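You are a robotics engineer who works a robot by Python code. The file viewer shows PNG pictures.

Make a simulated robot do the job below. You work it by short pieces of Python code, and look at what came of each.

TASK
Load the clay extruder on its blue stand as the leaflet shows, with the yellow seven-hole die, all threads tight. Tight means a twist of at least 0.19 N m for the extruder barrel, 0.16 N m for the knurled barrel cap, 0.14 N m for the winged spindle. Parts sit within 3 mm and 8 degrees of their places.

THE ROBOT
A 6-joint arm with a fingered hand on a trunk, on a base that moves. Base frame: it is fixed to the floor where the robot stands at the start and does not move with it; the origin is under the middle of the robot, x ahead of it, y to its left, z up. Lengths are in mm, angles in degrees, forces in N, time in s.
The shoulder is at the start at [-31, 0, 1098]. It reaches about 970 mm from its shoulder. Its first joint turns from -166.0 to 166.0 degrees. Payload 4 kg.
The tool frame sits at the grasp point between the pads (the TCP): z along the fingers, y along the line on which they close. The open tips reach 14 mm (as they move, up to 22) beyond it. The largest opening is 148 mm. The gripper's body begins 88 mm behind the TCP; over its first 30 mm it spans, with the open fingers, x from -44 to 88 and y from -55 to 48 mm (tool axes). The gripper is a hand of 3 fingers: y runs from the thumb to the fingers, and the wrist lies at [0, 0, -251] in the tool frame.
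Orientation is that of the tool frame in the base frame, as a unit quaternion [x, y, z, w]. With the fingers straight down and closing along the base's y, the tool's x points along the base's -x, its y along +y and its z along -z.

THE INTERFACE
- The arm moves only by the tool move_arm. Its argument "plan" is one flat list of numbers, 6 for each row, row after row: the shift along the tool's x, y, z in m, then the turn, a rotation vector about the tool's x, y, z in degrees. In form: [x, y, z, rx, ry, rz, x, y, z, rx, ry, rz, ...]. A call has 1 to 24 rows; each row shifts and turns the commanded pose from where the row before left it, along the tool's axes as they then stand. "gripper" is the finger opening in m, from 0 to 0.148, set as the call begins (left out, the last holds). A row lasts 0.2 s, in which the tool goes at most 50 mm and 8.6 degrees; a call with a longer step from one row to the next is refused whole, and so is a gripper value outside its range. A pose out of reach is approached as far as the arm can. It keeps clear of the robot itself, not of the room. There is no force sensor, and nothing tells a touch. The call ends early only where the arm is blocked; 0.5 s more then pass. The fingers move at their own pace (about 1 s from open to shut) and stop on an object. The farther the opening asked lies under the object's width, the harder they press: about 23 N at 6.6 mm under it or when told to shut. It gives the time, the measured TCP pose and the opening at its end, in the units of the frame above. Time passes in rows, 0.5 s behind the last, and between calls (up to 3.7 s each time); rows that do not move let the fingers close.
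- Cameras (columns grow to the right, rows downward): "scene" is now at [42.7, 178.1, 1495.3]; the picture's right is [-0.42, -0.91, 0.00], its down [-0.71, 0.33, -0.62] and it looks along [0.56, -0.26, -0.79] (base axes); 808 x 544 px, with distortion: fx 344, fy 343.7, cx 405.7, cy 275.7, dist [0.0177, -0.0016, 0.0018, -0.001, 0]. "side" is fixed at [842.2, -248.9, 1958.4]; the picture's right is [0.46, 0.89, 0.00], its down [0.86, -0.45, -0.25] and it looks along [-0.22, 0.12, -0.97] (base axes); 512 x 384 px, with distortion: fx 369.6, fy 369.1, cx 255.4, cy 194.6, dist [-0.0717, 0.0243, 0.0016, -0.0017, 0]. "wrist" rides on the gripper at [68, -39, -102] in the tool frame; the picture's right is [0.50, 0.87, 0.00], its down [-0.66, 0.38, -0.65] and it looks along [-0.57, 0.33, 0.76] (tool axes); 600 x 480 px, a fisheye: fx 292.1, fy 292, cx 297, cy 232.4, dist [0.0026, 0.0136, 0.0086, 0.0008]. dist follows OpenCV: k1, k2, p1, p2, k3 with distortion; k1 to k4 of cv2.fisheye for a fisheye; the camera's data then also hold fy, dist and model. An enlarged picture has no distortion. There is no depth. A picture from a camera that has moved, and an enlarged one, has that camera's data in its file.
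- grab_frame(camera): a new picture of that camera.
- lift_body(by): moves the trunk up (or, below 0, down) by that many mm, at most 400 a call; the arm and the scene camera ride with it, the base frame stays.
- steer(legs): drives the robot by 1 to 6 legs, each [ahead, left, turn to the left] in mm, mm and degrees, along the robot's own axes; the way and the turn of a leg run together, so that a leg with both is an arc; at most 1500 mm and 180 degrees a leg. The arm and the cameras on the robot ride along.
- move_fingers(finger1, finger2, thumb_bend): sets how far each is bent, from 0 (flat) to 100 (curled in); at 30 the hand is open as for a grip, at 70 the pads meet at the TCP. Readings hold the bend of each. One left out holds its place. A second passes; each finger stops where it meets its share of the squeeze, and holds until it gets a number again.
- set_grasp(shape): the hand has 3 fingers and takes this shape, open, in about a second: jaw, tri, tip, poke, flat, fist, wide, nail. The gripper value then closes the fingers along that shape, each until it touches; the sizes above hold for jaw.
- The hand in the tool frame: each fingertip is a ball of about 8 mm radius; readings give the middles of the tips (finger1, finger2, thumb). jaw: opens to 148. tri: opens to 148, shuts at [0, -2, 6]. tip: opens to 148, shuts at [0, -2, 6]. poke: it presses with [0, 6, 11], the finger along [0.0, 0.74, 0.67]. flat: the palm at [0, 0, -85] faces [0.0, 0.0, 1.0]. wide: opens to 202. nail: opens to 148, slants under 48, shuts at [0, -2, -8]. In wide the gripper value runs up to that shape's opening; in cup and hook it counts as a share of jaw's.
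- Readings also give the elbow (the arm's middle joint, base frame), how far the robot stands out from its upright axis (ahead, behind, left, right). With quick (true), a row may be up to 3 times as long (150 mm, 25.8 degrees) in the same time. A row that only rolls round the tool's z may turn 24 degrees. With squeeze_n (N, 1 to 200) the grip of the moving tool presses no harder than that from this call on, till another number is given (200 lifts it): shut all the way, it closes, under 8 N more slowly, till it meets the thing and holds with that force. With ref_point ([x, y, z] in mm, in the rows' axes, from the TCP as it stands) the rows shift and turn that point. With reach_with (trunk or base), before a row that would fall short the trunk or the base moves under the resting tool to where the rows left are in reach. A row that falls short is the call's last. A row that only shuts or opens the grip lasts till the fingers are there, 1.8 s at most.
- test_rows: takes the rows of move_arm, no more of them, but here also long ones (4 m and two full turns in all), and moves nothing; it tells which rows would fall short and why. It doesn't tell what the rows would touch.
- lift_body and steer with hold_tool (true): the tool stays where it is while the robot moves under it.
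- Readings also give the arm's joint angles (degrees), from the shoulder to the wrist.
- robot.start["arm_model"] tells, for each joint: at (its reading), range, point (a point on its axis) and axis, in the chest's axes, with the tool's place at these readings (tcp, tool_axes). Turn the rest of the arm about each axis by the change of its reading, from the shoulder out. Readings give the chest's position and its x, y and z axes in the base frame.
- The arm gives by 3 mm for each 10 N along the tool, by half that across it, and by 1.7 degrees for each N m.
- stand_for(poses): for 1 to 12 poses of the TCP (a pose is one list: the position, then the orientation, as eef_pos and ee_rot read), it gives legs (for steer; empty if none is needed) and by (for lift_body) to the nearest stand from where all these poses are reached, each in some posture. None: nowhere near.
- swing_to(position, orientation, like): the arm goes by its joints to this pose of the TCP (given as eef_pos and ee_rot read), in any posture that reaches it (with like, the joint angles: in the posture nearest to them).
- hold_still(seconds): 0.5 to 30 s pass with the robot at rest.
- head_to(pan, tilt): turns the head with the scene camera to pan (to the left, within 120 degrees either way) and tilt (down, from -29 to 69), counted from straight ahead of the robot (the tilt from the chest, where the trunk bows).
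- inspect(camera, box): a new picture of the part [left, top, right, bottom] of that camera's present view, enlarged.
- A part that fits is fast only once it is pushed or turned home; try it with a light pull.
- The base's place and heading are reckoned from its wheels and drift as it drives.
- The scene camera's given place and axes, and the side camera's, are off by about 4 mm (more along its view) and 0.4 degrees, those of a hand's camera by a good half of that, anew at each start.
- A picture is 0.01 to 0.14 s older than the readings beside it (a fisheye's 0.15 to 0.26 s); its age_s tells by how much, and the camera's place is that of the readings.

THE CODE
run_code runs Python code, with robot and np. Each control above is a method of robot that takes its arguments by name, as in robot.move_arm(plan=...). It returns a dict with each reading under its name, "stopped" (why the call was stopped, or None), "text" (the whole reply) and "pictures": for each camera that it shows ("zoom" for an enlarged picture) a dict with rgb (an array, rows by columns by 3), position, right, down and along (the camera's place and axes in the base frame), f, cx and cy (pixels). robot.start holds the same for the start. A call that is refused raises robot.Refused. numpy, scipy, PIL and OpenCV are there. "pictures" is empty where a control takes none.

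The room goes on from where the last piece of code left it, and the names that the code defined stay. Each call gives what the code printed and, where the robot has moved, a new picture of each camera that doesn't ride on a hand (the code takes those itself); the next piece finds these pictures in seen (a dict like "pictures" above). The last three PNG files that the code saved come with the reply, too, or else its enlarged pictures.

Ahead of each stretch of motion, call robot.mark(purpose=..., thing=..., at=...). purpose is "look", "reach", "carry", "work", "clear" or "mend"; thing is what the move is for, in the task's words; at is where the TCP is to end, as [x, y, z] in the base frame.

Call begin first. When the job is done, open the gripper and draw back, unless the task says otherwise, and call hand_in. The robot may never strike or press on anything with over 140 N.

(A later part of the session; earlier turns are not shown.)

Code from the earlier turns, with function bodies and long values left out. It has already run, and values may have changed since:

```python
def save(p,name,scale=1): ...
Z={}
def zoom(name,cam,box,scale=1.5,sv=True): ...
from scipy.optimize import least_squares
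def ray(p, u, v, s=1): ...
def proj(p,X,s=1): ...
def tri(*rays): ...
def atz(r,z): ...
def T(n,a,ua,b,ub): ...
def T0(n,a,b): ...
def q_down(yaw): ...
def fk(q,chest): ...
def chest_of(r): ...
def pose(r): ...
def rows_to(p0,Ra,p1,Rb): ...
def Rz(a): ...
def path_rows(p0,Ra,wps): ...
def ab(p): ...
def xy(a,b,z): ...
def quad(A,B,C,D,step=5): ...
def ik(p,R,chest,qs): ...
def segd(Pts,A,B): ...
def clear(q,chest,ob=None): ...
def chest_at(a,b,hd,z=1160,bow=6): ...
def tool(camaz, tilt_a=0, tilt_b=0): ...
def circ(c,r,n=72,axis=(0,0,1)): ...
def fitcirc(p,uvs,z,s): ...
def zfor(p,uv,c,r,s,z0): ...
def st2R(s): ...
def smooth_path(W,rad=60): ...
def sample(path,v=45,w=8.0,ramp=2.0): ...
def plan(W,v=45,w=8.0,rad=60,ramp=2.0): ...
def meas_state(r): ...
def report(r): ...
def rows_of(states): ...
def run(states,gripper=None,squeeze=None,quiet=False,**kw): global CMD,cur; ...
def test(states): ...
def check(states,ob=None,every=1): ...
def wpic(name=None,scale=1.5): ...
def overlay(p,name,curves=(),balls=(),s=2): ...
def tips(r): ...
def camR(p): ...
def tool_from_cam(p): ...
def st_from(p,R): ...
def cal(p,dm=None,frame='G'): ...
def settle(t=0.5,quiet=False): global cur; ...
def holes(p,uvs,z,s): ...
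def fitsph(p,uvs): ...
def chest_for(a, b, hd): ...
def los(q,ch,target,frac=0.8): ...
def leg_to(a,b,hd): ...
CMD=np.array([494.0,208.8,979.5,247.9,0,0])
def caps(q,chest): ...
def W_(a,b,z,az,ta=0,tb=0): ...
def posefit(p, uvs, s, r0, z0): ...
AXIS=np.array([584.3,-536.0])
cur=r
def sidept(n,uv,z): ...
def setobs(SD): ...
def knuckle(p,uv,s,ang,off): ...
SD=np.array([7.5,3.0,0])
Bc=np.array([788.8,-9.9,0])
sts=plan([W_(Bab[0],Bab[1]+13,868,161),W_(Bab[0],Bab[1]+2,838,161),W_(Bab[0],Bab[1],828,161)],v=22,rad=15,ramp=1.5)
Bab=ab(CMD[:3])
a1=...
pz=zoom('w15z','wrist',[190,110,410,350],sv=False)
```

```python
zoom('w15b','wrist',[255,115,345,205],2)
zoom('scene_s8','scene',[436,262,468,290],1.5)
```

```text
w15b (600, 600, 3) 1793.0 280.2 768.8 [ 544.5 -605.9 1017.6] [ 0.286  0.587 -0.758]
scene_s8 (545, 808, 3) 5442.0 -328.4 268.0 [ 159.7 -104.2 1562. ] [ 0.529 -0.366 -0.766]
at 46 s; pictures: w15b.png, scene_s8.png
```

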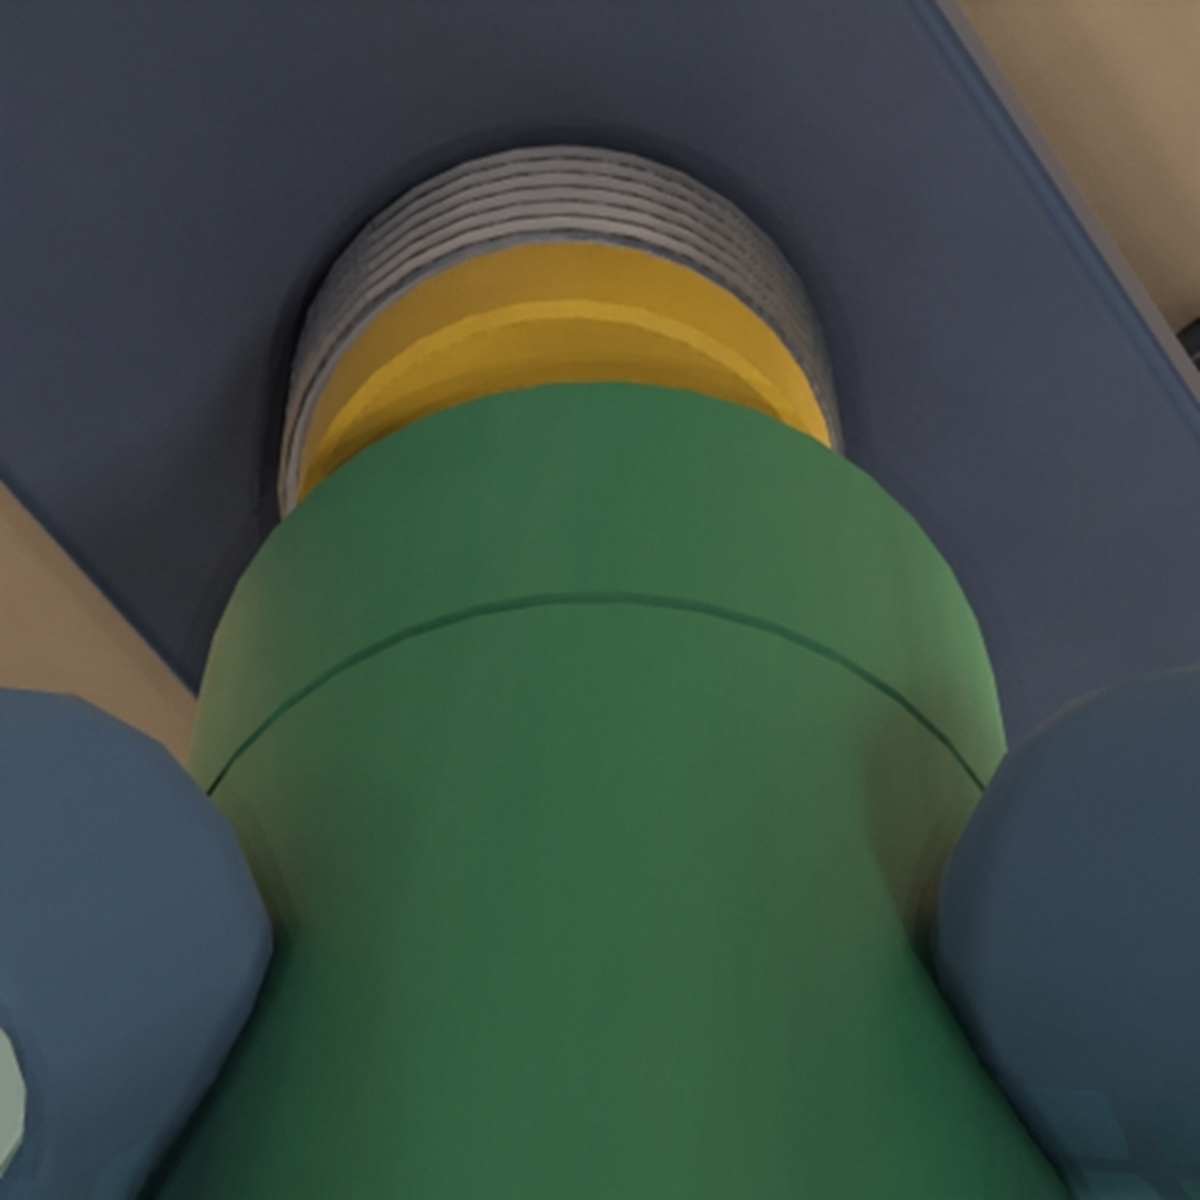

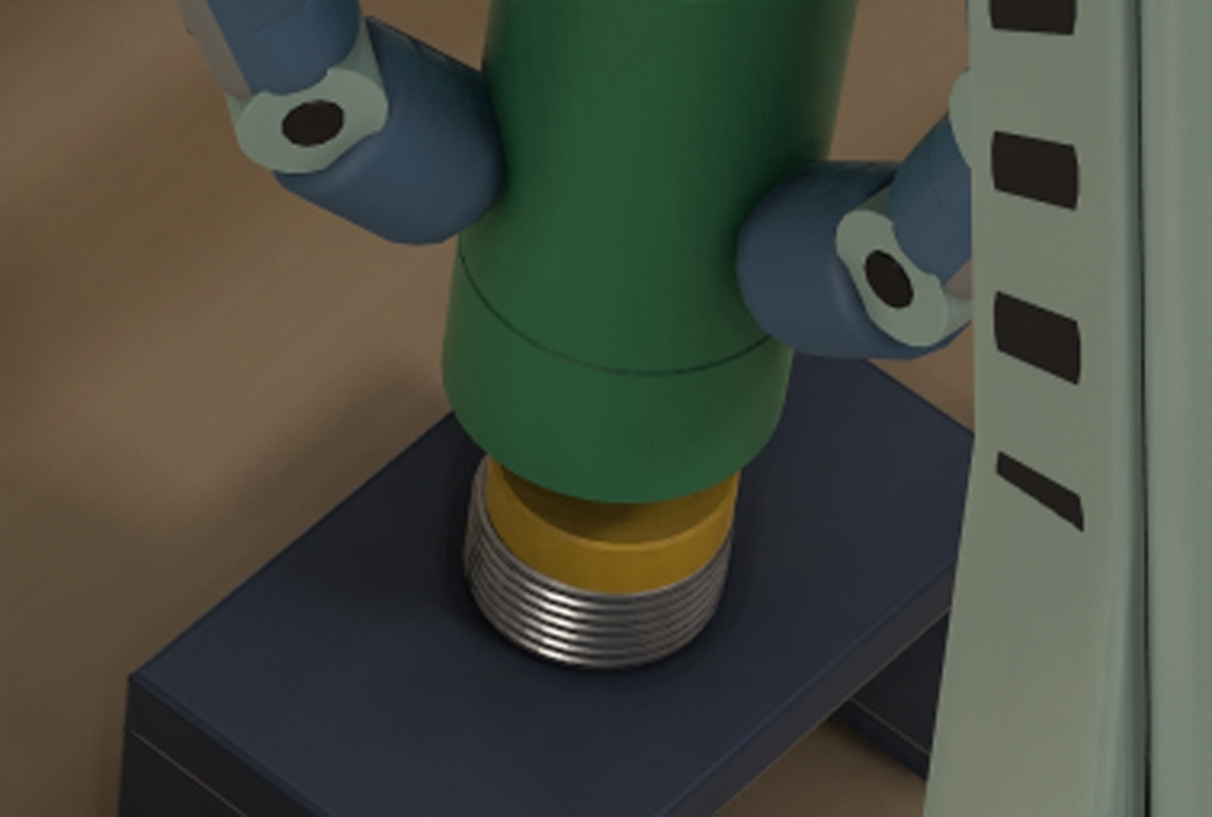

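```python
def fitfix(p,uvs,z,s,r):
    X=np.array([atz(ray(p,*uv,s),z)[:2] for uv in uvs]); c0=fitcirc(p,uvs,z,s)[0][:2]
    q=least_squares(lambda k:np.linalg.norm(X-k,axis=1)-r,c0); return q.x,round(np.abs(q.fun).max(),2)
def latdir(p,X):
    v=(np.array(X)[:2]-p['position'][:2]); v/=np.linalg.norm(v); return np.array([v[1],-v[0]])
def combine(l1,d1,l2,d2):
    return np.linalg.solve(np.array([l1,l2]),np.array([l1@d1,l2@d2]))
b=cal(Z['w15b']); tpG,_=tool_from_cam(Z['w15b']); zb=tpG[2]-48
mouthW=[(214,635),(240,578),(283,520),(370,445),(480,397),(590,381),(700,393),(810,437),(900,505),(950,565),(980,630)]
dieW=[(300,480),(320,410),(380,320),(470,262),(570,242),(680,265),(770,335),(820,420)]
print(fitcirc(b,mouthW,zb,2),fitcirc(b,dieW,843.3,2))
m=fitfix(b,mouthW,zb,2,18.5);d=fitfix(b,dieW,843.3,2,14.0);print(m,d,tpG); dW=d[0]-m[0]; lW=latdir(b,m[0])
p=Z['scene_s8']
mouthS=[(443,375),(452,405),(490,455),(550,490),(620,503),(690,494),(745,467),(775,430),(786,395)]
dieS=[(485,490),(497,532),(540,572),(610,594),(670,586),(715,558),(733,520)]
print(fitcirc(p,mouthS,zb,1.5),fitcirc(p,dieS,843.3,1.5))
m=fitfix(p,mouthS,zb,1.5,18.5);d=fitfix(p,dieS,843.3,1.5,14.0);print(m,d); dS=d[0]-m[0]; lS=latdir(p,m[0])
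print(dW,lW,dS,lS,combine(lW,dW,lS,dS))
```

```text
(array([ 579.757, -532.691,   19.07 ]), np.float64(0.07533462670546953)) (array([ 579.99 , -535.223,   13.819]), np.float64(0.136974970557036))
(array([ 579.446, -533.351]), np.float64(0.33)) (array([ 580.063, -535.   ]), np.float64(0.16)) [ 578.803 -535.515  915.368]
(array([ 573.004, -540.586,   19.141]), np.float64(0.0965796787994897)) (array([ 573.034, -543.229,   14.172]), np.float64(0.0864569050433559))
(array([ 572.361, -540.056]), np.float64(0.58)) (array([ 572.873, -543.076]), np.float64(0.17))
[ 0.617 -1.649] [ 0.908 -0.419] [ 0.513 -3.02 ] [-0.726 -0.688] [ 0.157 -2.644]
at 46 s; pictures: none, as the robot has not moved
```

```python
r=run([[584.4,-537.6,911,244,0,0],[584.45,-538.6,905,244,0,0],[584.45,-538.6,901.5,244,0,0]]); settle()
zoom('w16b','wrist',[255,115,345,205],2); print(tool_from_cam(Z['w16b'])[0])
zoom('scene_s9','scene',[436,262,468,290],1.5)
```

```text
t 47.0 stop None | meas [ 581.3   -538.3    901.3    244.079    0.       0.   ] | meas-cmd [-3.15   0.3   -0.2    0.079  0.     0.   ] | gap 32.6 | q [56.6, 37.8, 0.0, 107.3, 7.1, 32.6, -166.2]
t 47.5 stop None | meas [ 581.3   -538.3    901.5    244.079    0.       0.   ] | meas-cmd [-3.15   0.3    0.     0.079  0.     0.   ] | gap 32.6 | q [56.6, 37.7, 0.0, 107.3, 7.1, 32.6, -166.2]
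w16b (600, 600, 3) 1793.0 280.2 768.8 [ 545.6 -609.8 1002.6] [ 0.288  0.587 -0.756]
[ 580.108 -539.318  900.504]
scene_s9 (545, 808, 3) 5442.0 -328.4 268.0 [ 159.7 -104.2 1562. ] [ 0.529 -0.366 -0.766]
at 48 s; pictures: scene, side, w16b.png, scene_s9.png
```

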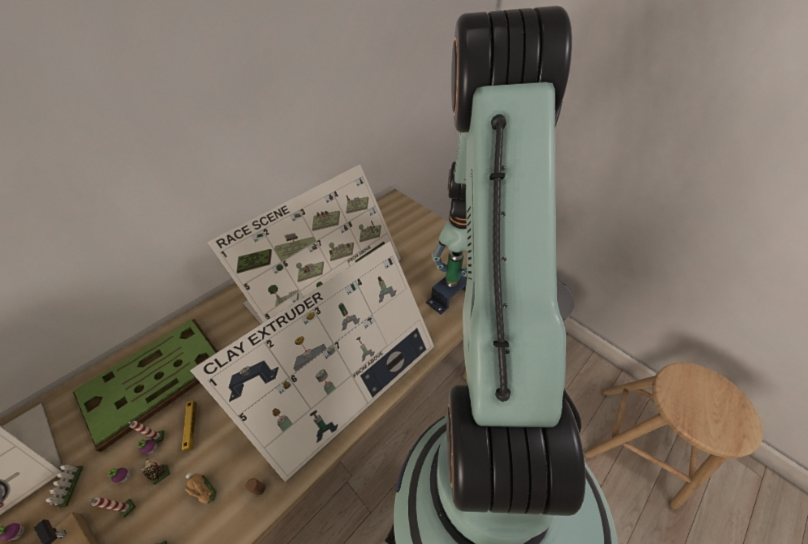

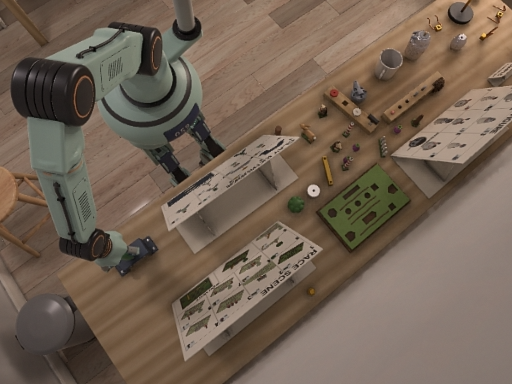

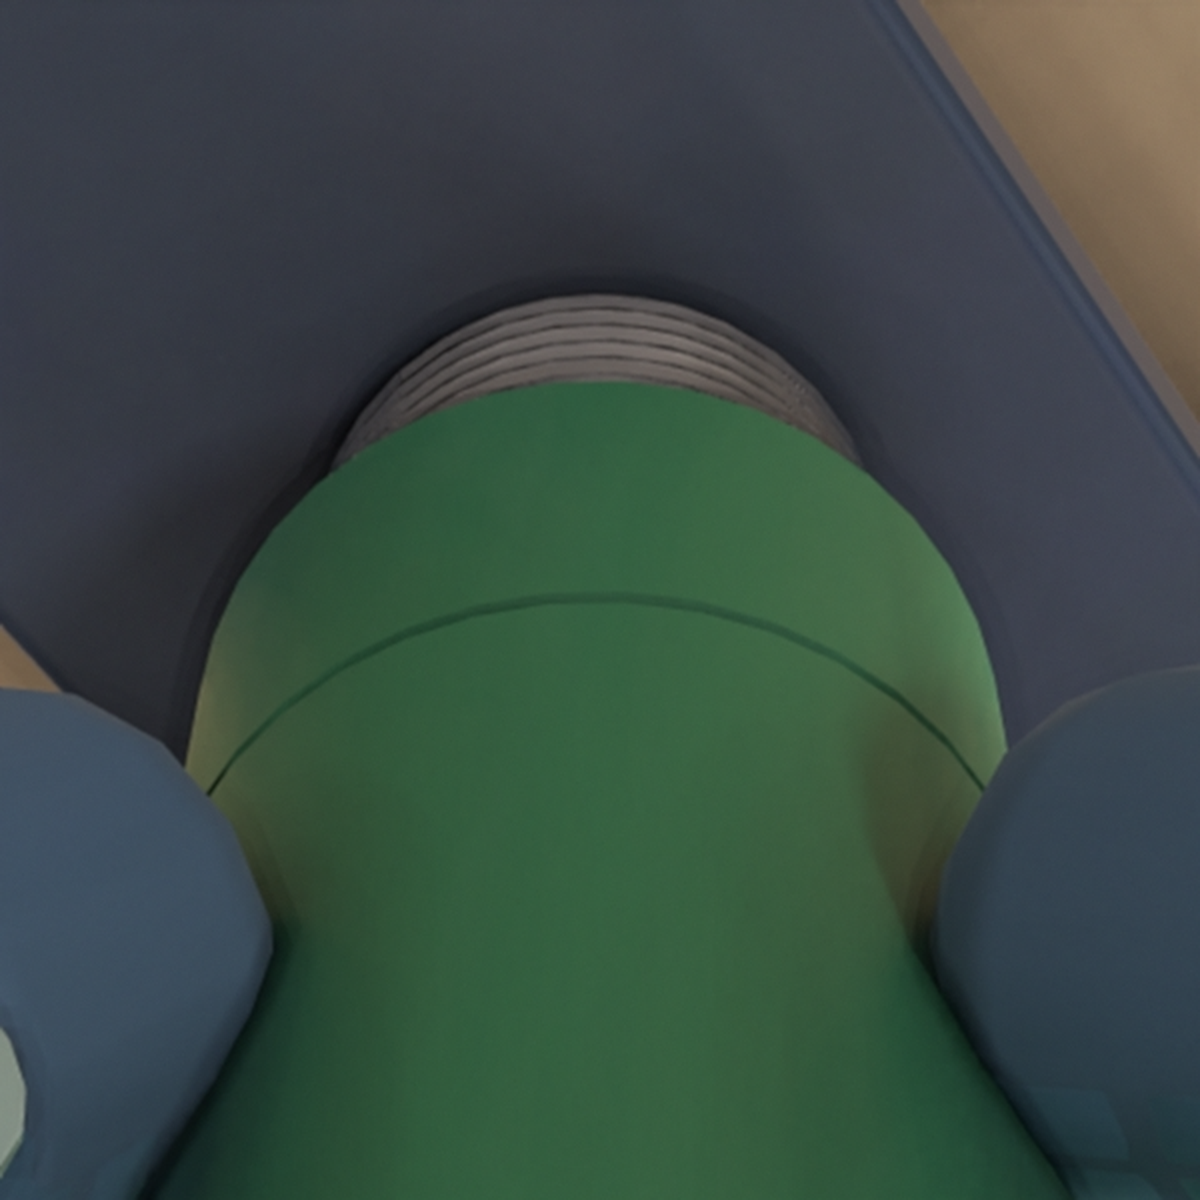

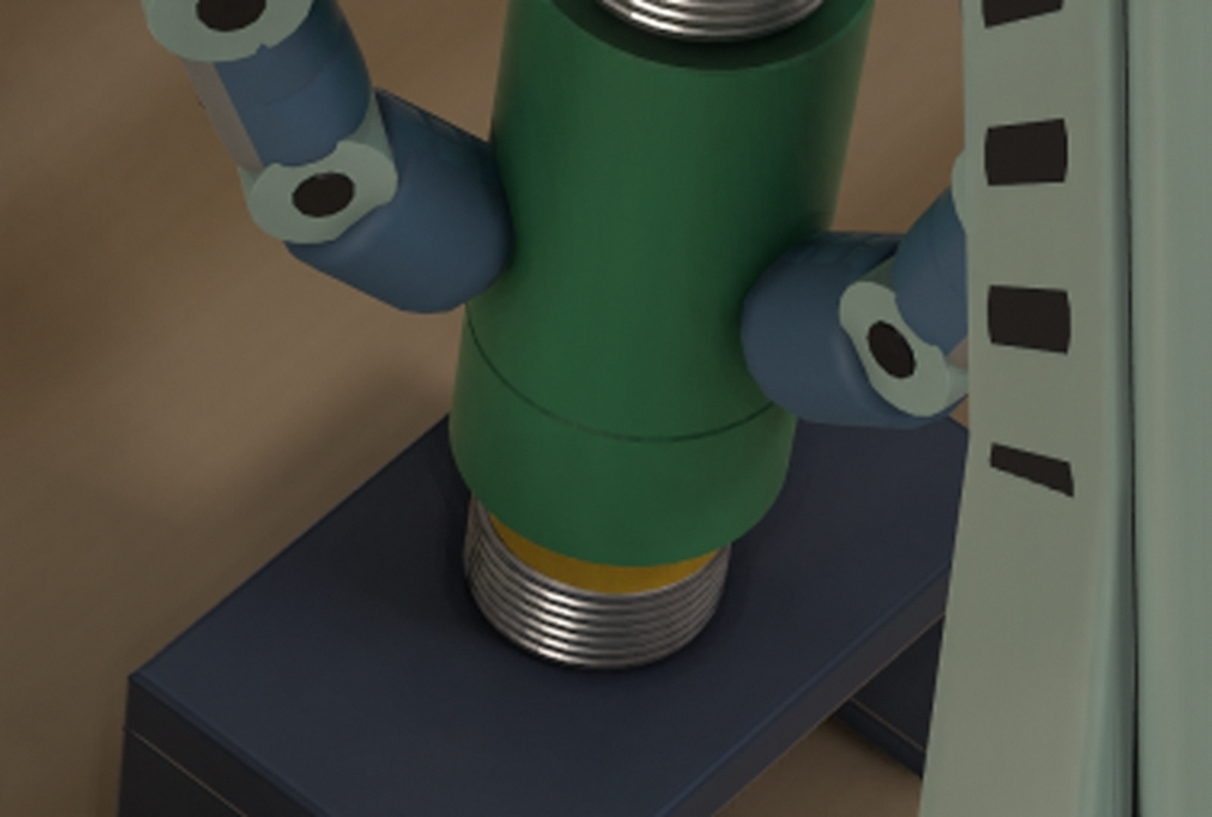

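```python
b=cal(Z['w16b']); zb=tool_from_cam(Z['w16b'])[0][2]-48
m=fitcirc(b,mouthW,zb,2)[0]
colW=[(332,468),(370,408),(440,338),(520,303),(600,292),(690,306),(760,345),(820,405),(860,462)]
c=fitcirc(b,colW,tool_from_cam(Z['w16b'])[0][2]-901.5+831.5,2);print(m,c); dW=c[0][:2]-m[:2]
p=Z['scene_s9']; mouthS=[(449,435),(458,470),(495,519),(555,553),(625,567),(695,557),(750,529),(780,492),(791,458)]
m=fitcirc(p,mouthS,853.7,1.5); dS=np.array([573.0,-543.2])-m[0][:2]; print(m,dW,dS,combine(lW,dW,lS,dS))
```

```text
[ 581.152 -536.466   19.062] (array([ 581.151, -536.214,   14.484]), np.float64(0.2010446369357588))
(array([ 573.601, -543.635,   19.318]), np.float64(0.14640686501365963)) [-0.001  0.252] [-0.601  0.435] [-0.14  -0.051]
at 48 s; pictures: none, as the robot has not moved
```

```python
X0,Y0=584.4,-538.6
r=run([[X0,Y0,z,244,0,0] for z in (899.5,897,894.5,892,890,888.5)])
if r['eef_pos'][2]-CMD[2]<1.2:
    r=run([[X0,Y0,z,244,0,0] for z in (886.5,884.5)])
if r['eef_pos'][2]-CMD[2]<1.2:
    r=run([[X0,Y0,z,244,0,0] for z in (882.5,881)])
settle()
zoom('w17b','wrist',[255,115,345,205],2); print(tool_from_cam(Z['w17b'])[0],cur['fingertips'])
zoom('scene_s10','scene',[436,262,468,290],1.5)
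```

```text
t 49.0 stop None | meas [ 581.5   -538.2    890.8    243.936    0.114    0.012] | meas-cmd [-2.9    0.4    2.3   -0.064  0.114  0.012] | gap 32.6 | q [56.4, 39.2, 0.0, 107.1, 7.4, 31.3, -166.4]
t 49.5 stop None | meas [ 581.4   -538.2    890.7    244.079    0.114    0.012] | meas-cmd [-3.     0.4    2.2    0.079  0.114  0.012] | gap 32.5 | q [56.4, 39.2, 0.0, 107.2, 7.4, 31.3, -166.4]
w17b (600, 600, 3) 1793.0 280.2 768.8 [ 547.5 -610.   990.7] [ 0.287  0.587 -0.757]
[ 581.948 -539.59   888.535] [[19.6, 12.0, 6.2], [-20.8, 12.3, 5.4], [0.7, -22.6, 5.7]]
scene_s10 (545, 808, 3) 5442.0 -328.4 268.0 [ 159.7 -104.2 1562. ] [ 0.529 -0.366 -0.766]
at 50 s; pictures: scene, side, w17b.png, scene_s10.png
```

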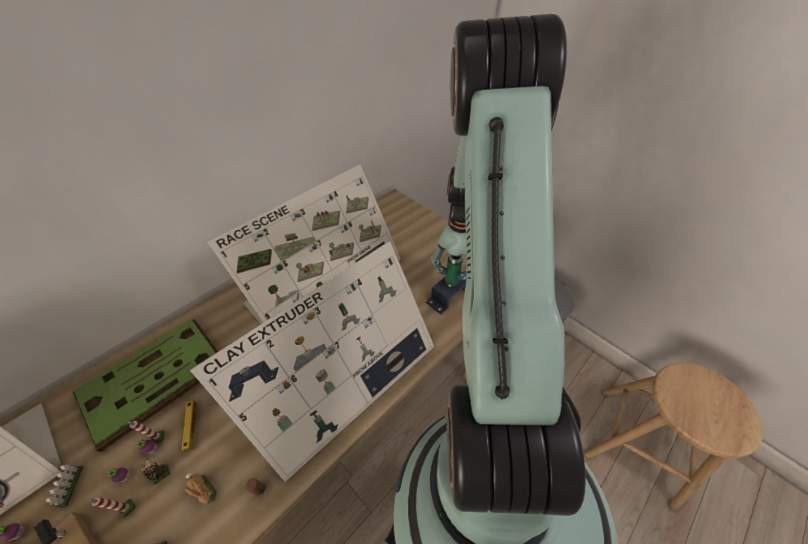

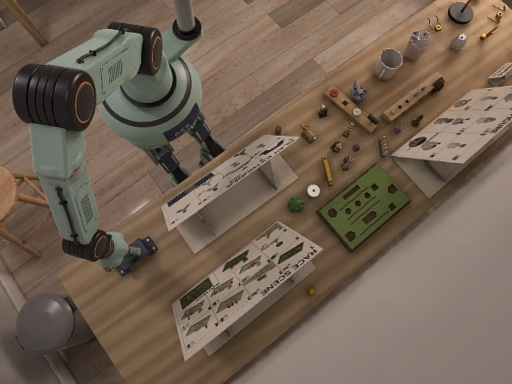

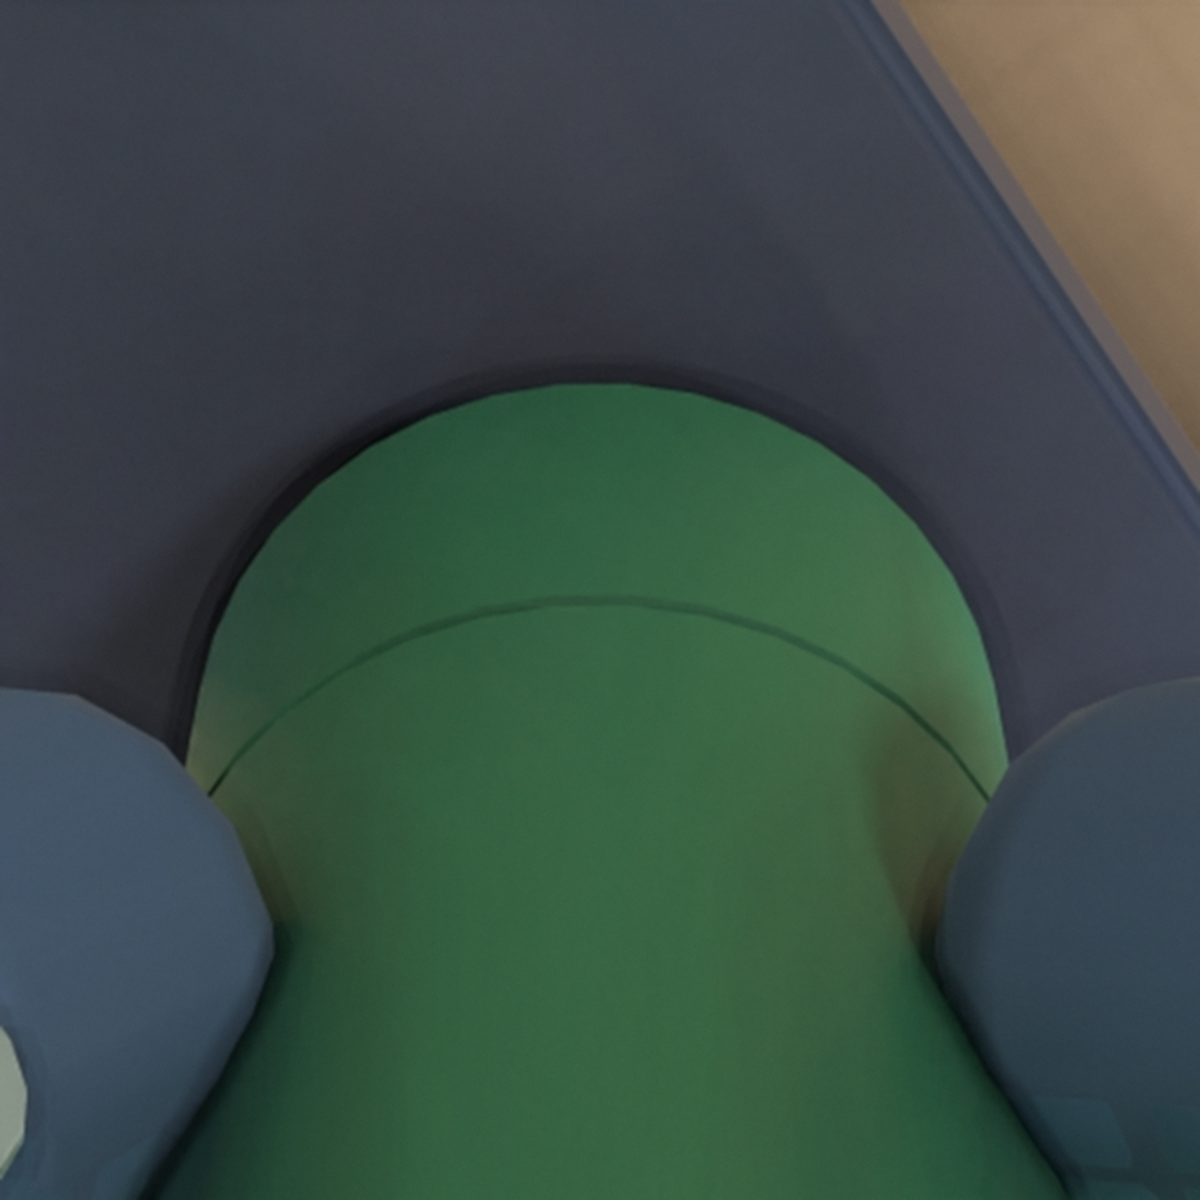

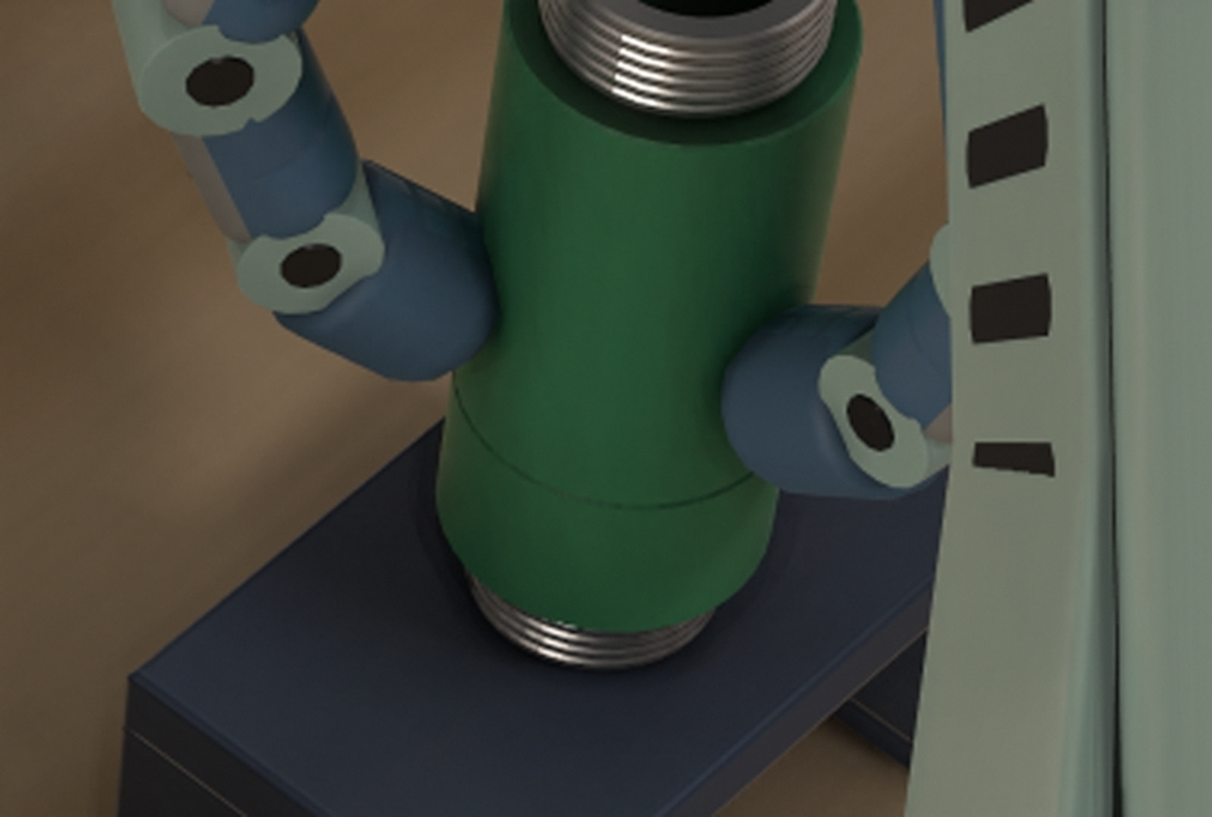

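```python
def ud(a): return np.array([np.cos(np.radians(a)),np.sin(np.radians(a))])
def screw_states(axis,off,az0,az1,z0,z1,step=8.4):
    n=int(np.ceil(abs(az1-az0)/step)); out=[]
    for t in np.arange(1,n+1)/n:
        az=az0+(az1-az0)*t; p=np.array(axis)-off[0]*ud(az+180)-off[1]*ud(az-90)
        out.append([p[0],p[1],z0+(z1-z0)*t,az,0,0])
    return out
off=(2.0,0.3); AX1=np.array([X0,Y0])+off[0]*ud(64)+off[1]*ud(154); print(AX1)
robot.mark(purpose='work',thing='extruder barrel',at=[AX1[0],AX1[1],882])
r=run(screw_states(AX1,off,244,124,888.5,887.7))
zoom('w18b','wrist',[190,110,410,350],sv=False); print(tool_from_cam(Z['w18b'])[0],cur['fingertips'])
overlay(cal(Z['w18b'],frame='T'),'o.png',curves=[circ([0,0,-44],11.4),circ([0,0,-44],15),circ([0,0,-32],18.8),circ([0,0,48],19.1)])
zoom('scene_s11','scene',[436,262,468,290],1.5)
```

```text
[ 585.007 -536.671]
t 52.9 stop None | meas [ 581.1   -535.3    885.9    123.648   -0.134    0.186] | meas-cmd [-2.54  -0.119 -1.8   -0.352 -0.134  0.186] | gap 32.6 | q [56.3, 39.2, 0.0, 108.0, 7.8, 30.3, -46.4]
w18b (600, 600, 3) 652.9 291.5 306.7 [ 535.5 -470.5  987.4] [ 0.364 -0.545 -0.755]
[ 579.246 -535.934  885.485] [[19.6, 12.0, 6.2], [-20.8, 12.3, 5.4], [0.7, -22.6, 5.7]]
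scene_s11 (545, 808, 3) 5442.0 -328.4 268.0 [ 159.7 -104.1 1561.9] [ 0.529 -0.366 -0.766]
at 53 s; pictures: scene, side, o.png, scene_s11.png
```

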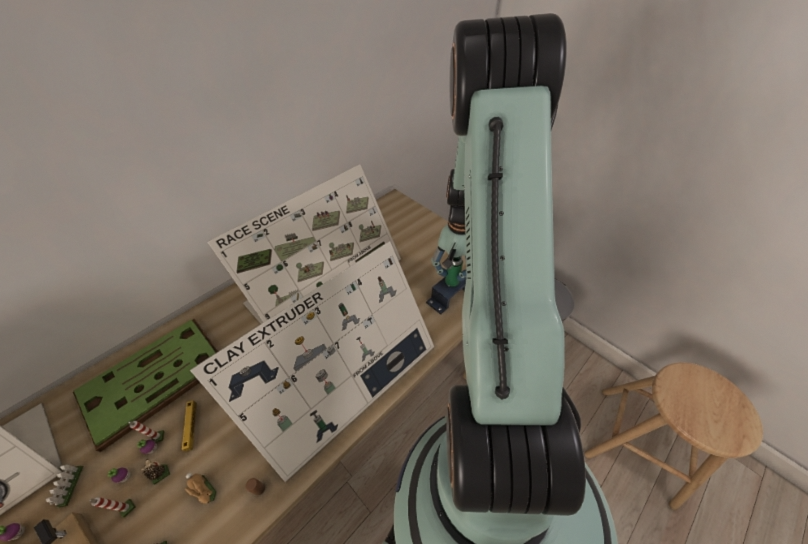

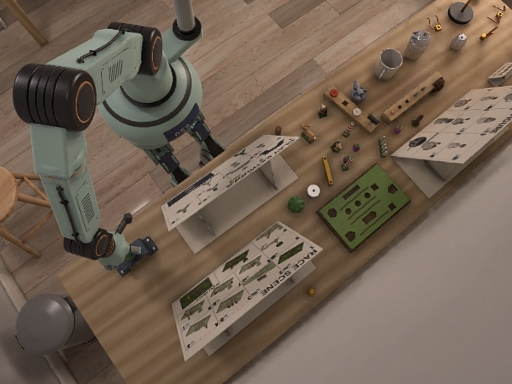

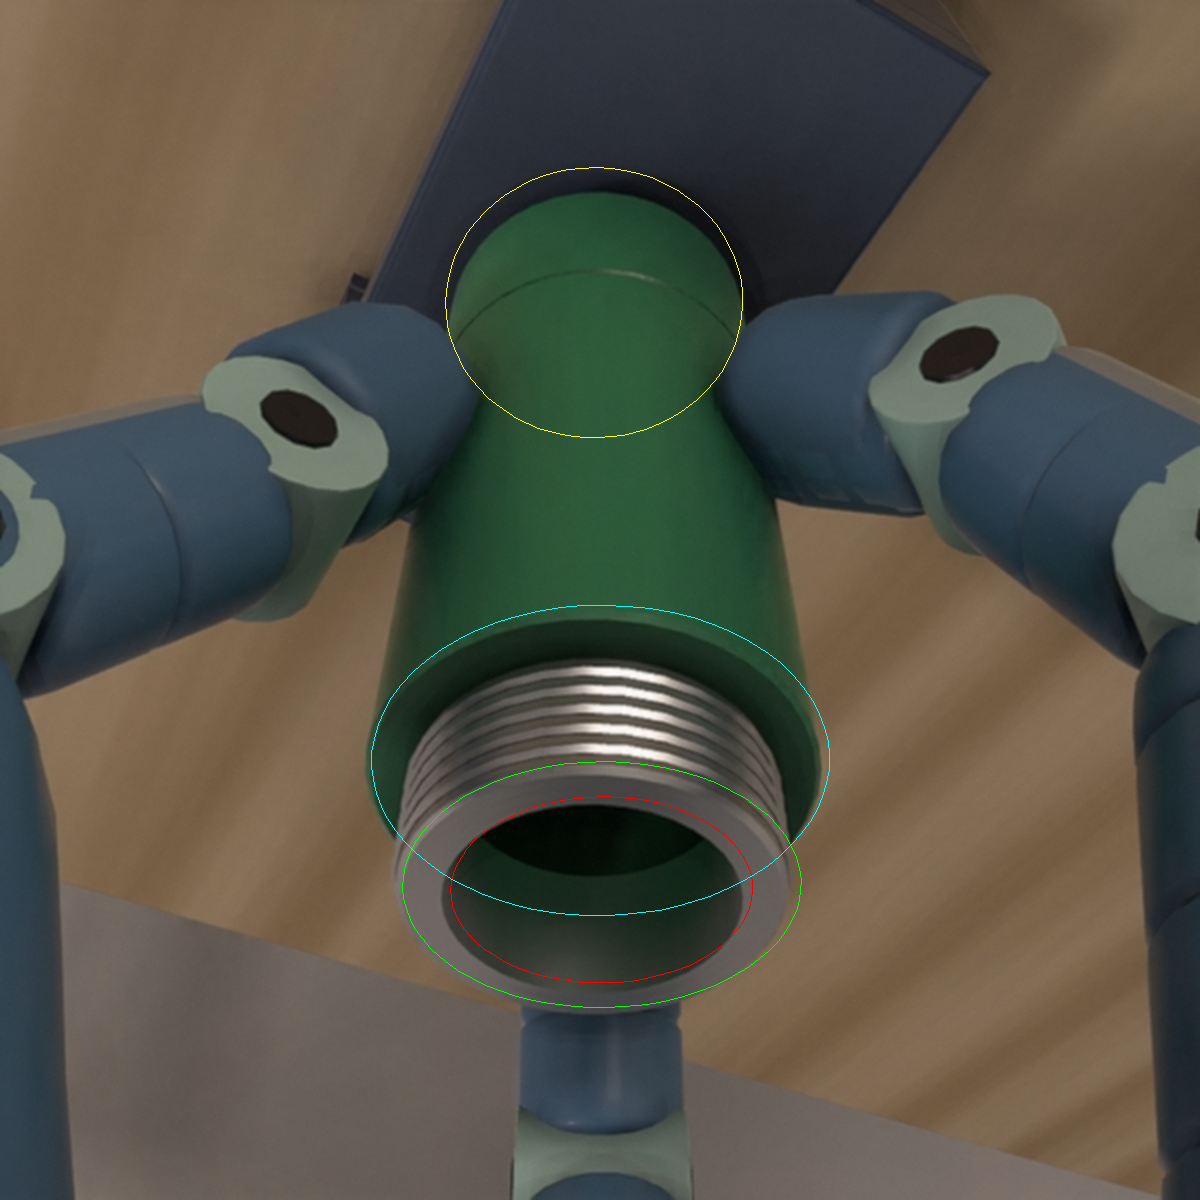

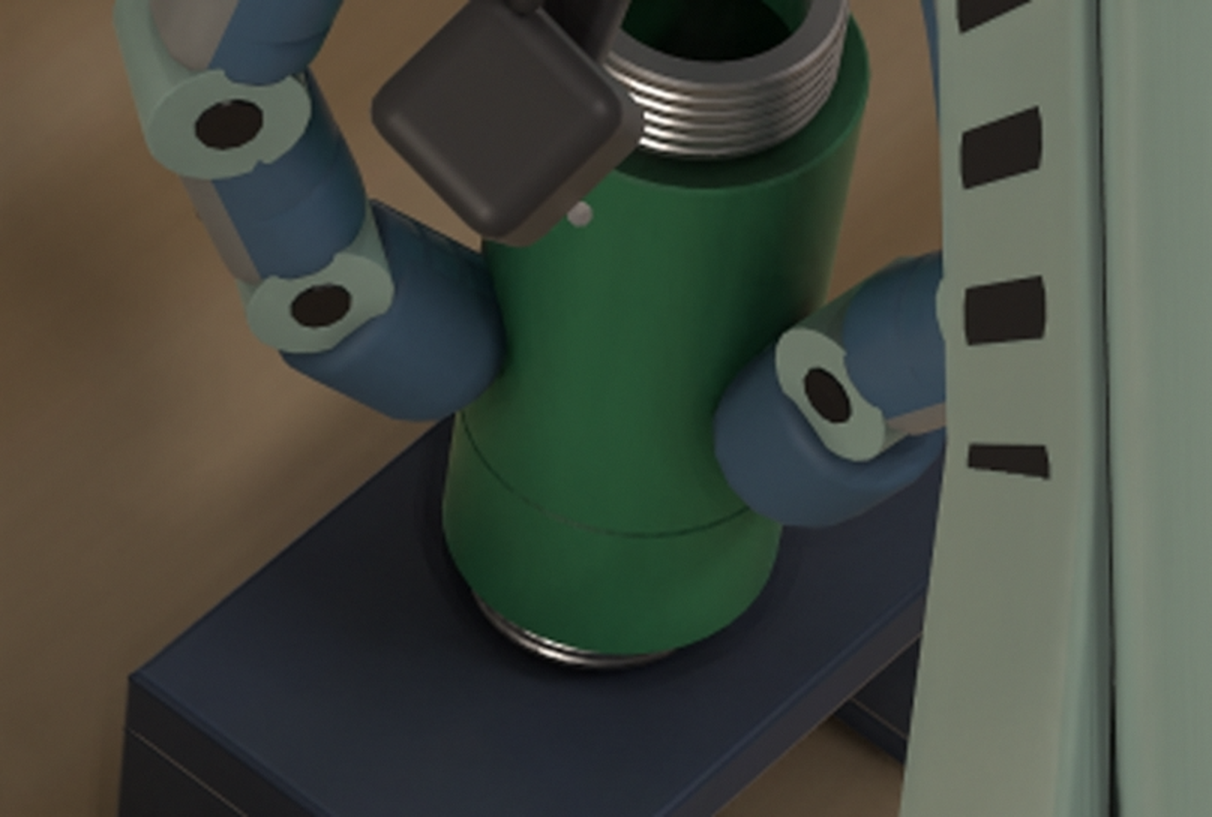

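```python
def yawinfo():
    p=robot.grab_frame(camera='wrist')['pictures']['wrist']; s=st_from(*tool_from_cam(p)); print('   cam-derived',s,'yaw lag',round(s[3]-CMD[3],2))
r=run(screw_states(AX1,off,124,-6,885.4,880.2)); yawinfo()
zoom('scene_s12','scene',[436,262,468,290],1.5)
```

```text
t 56.4 stop None | meas [ 583.2   -536.8    883.5     -6.109   -0.1      0.056] | meas-cmd [-3.828 -0.218  3.3   -0.109 -0.1    0.056] | gap 33.1 | q [56.0, 40.0, 0.0, 107.0, 7.6, 30.5, 83.9]
   cam-derived [ 583.228 -536.756  882.444   -6.237   -0.025    0.059] yaw lag -0.24
scene_s12 (545, 808, 3) 5442.0 -328.4 268.0 [ 159.  -104.3 1562. ] [ 0.529 -0.366 -0.765]
at 56 s; pictures: scene, side, scene_s12.png
```

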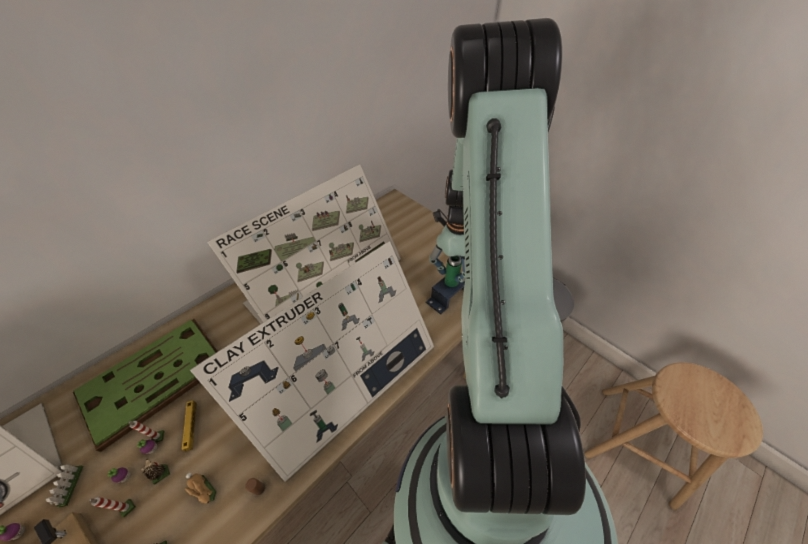

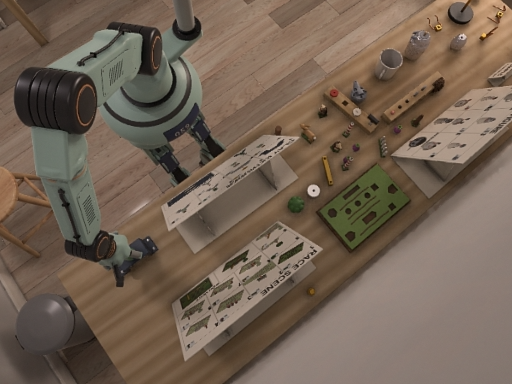

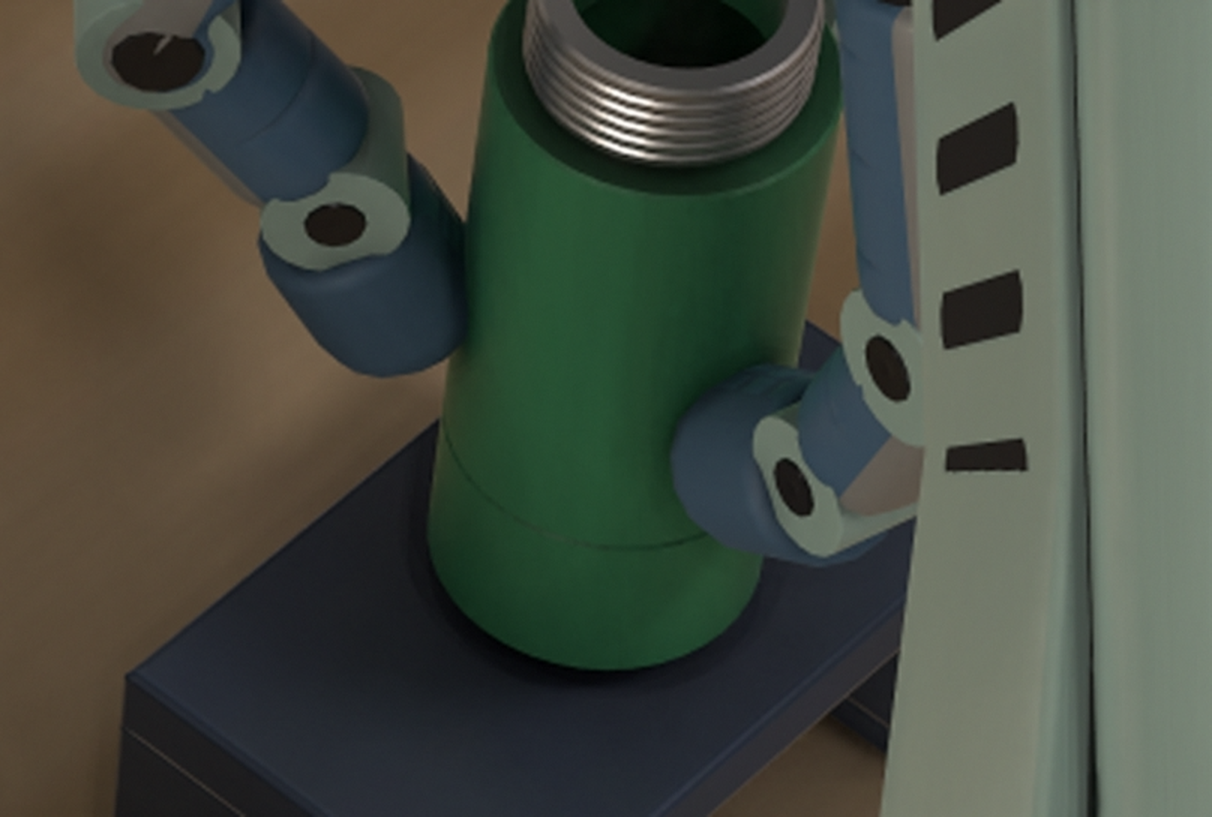

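```python
AX1=np.array([584.7,-536.9]); off=(1.3,0.0)
r=run(screw_states(AX1,off,-6,-90,881,880.6)); yawinfo(); print(cur['fingertips'])
zoom('scene_s13','scene',[436,262,468,290],1.5)
zoom('w19b','wrist',[190,110,410,350],sv=False)
overlay(cal(Z['w19b'],frame='T'),'o.png',curves=[circ([0,0,-44],11.4),circ([0,0,-44],15),circ([0,0,-32],18.8),circ([0,0,48],19.1)])
```

```text
t 58.7 stop None | meas [ 582.5   -538.7    882.4    -90.155   -0.074    0.217] | meas-cmd [-2.2   -0.5    1.8   -0.155 -0.074  0.217] | gap 32.8 | q [56.3, 40.0, 0.0, 107.3, 7.5, 30.3, 167.7]
   cam-derived [ 581.631 -539.236  882.489  -90.051   -0.031    0.312] yaw lag -0.05
[[19.8, 10.7, 6.3], [-21.3, 13.3, 5.0], [-0.9, -22.6, 4.7]]
scene_s13 (545, 808, 3) 5442.0 -328.4 268.0 [ 159.4 -104.1 1561.9] [ 0.529 -0.366 -0.765]
w19b (600, 600, 3) 652.9 291.5 306.7 [ 581.4 -617.3  984.9] [ 0.002  0.651 -0.759]
at 59 s; pictures: scene, side, scene_s13.png, o.png
```

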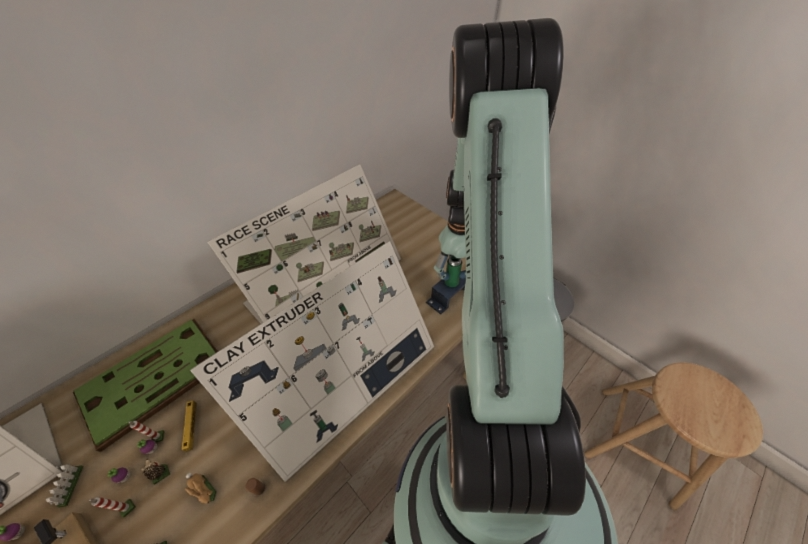

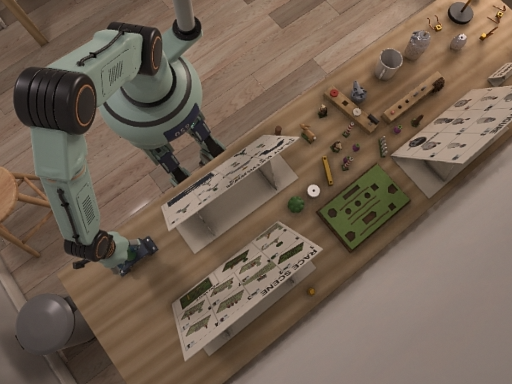

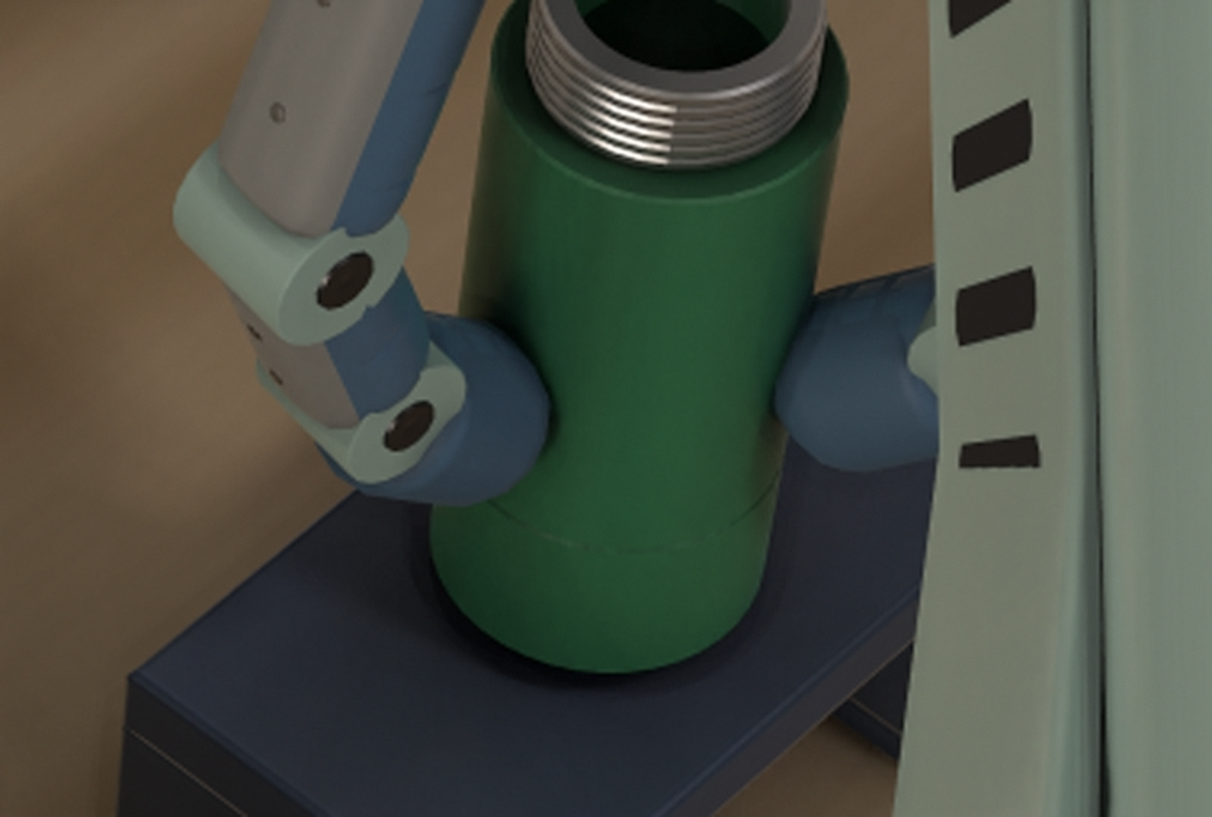

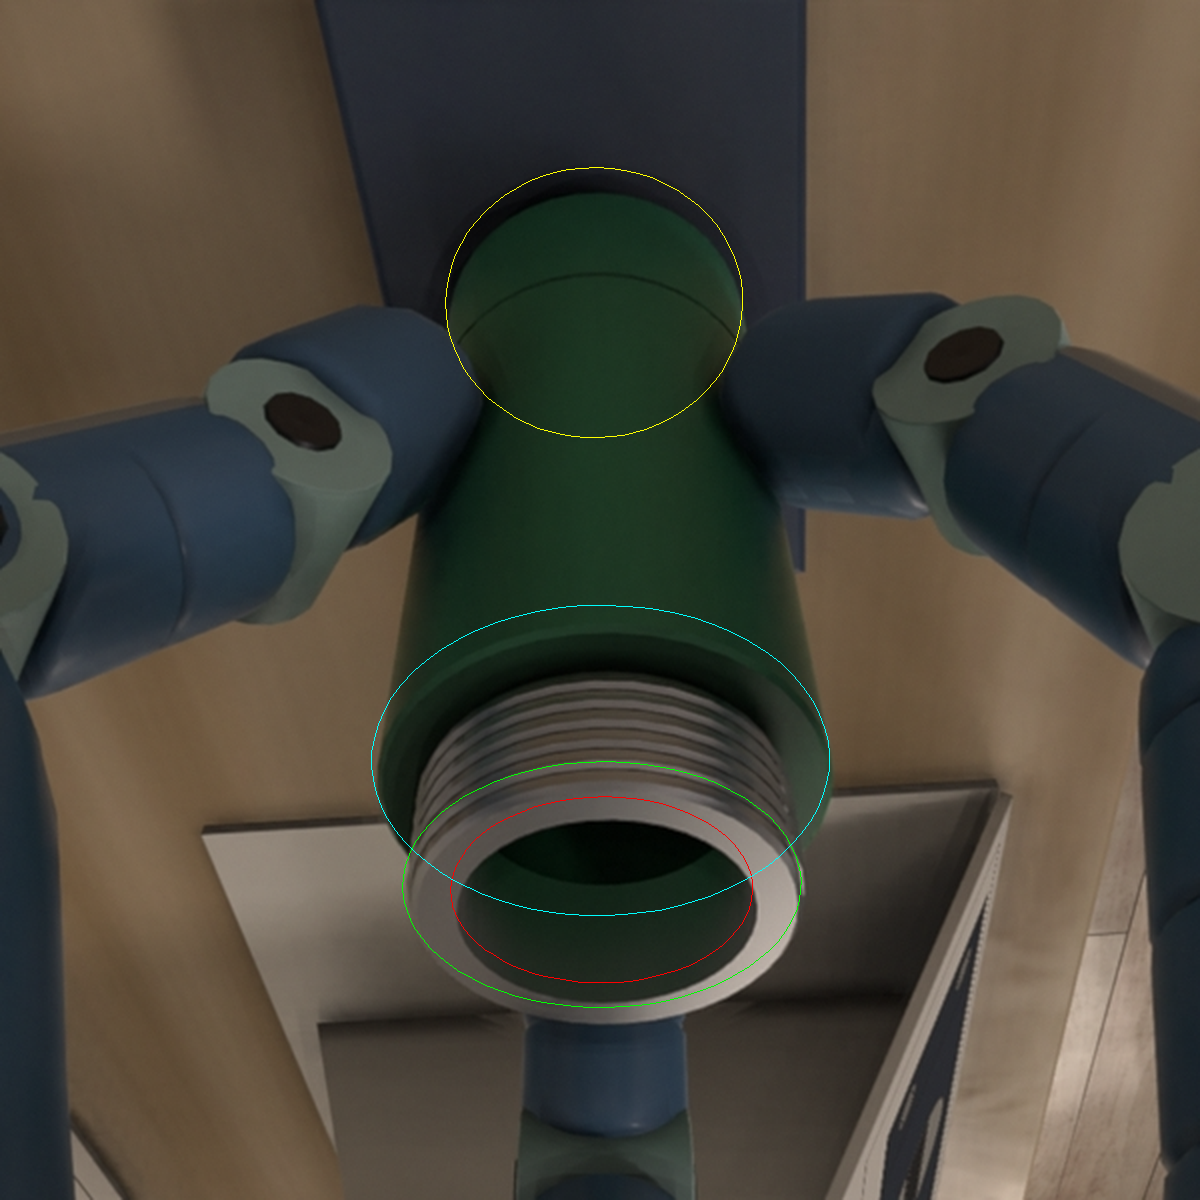

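```python
DM=np.array([2.15,-2.85,-2.65,0,0,0])
SAX=np.array([573.0,-543.2])
def zs(n,uvs,r,z0): return [round(zfor(Z[n],uv,SAX,r,1.5,z0),2) for uv in uvs]
print('collar foot',zs('scene_s8',[(605,668),(540,655),(670,652)],14.6,830))
print('die foot',zs('scene_s8',[(610,594),(540,572),(670,586)],14.1,843))
print('mouth s10',zs('scene_s10',[(612,634),(540,617),(690,620)],19.1,840))
print('mouth s11',zs('scene_s11',[(620,654),(540,634),(700,637)],19.1,836))
print('mouth s12',zs('scene_s12',[(605,670),(530,654),(690,652)],19.1,836))
print('mouth s13',zs('scene_s13',[(608,673),(530,656),(690,657)],19.1,836))
print('corner',atz(ray(Z['scene_s8'],130,677,1.5),830),atz(ray(Z['scene_s13'],130,677,1.5),830),atz(ray(Z['scene_s12'],127,676,1.5),830))
```

```text
collar foot [np.float64(830.43), np.float64(830.06), np.float64(831.12)]
die foot [np.float64(843.24), np.float64(843.37), np.float64(843.26)]
mouth s10 [np.float64(842.3), np.float64(842.43), np.float64(842.94)]
mouth s11 [np.float64(838.55), np.float64(839.32), np.float64(838.72)]
mouth s12 [np.float64(835.57), np.float64(835.37), np.float64(836.35)]
mouth s13 [np.float64(834.93), np.float64(834.81), np.float64(835.37)]
corner [ 591.325 -489.425  830.   ] [ 591.115 -489.323  830.   ] [ 591.409 -489.323  830.   ]
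at 59 s; pictures: none, as the robot has not moved
```

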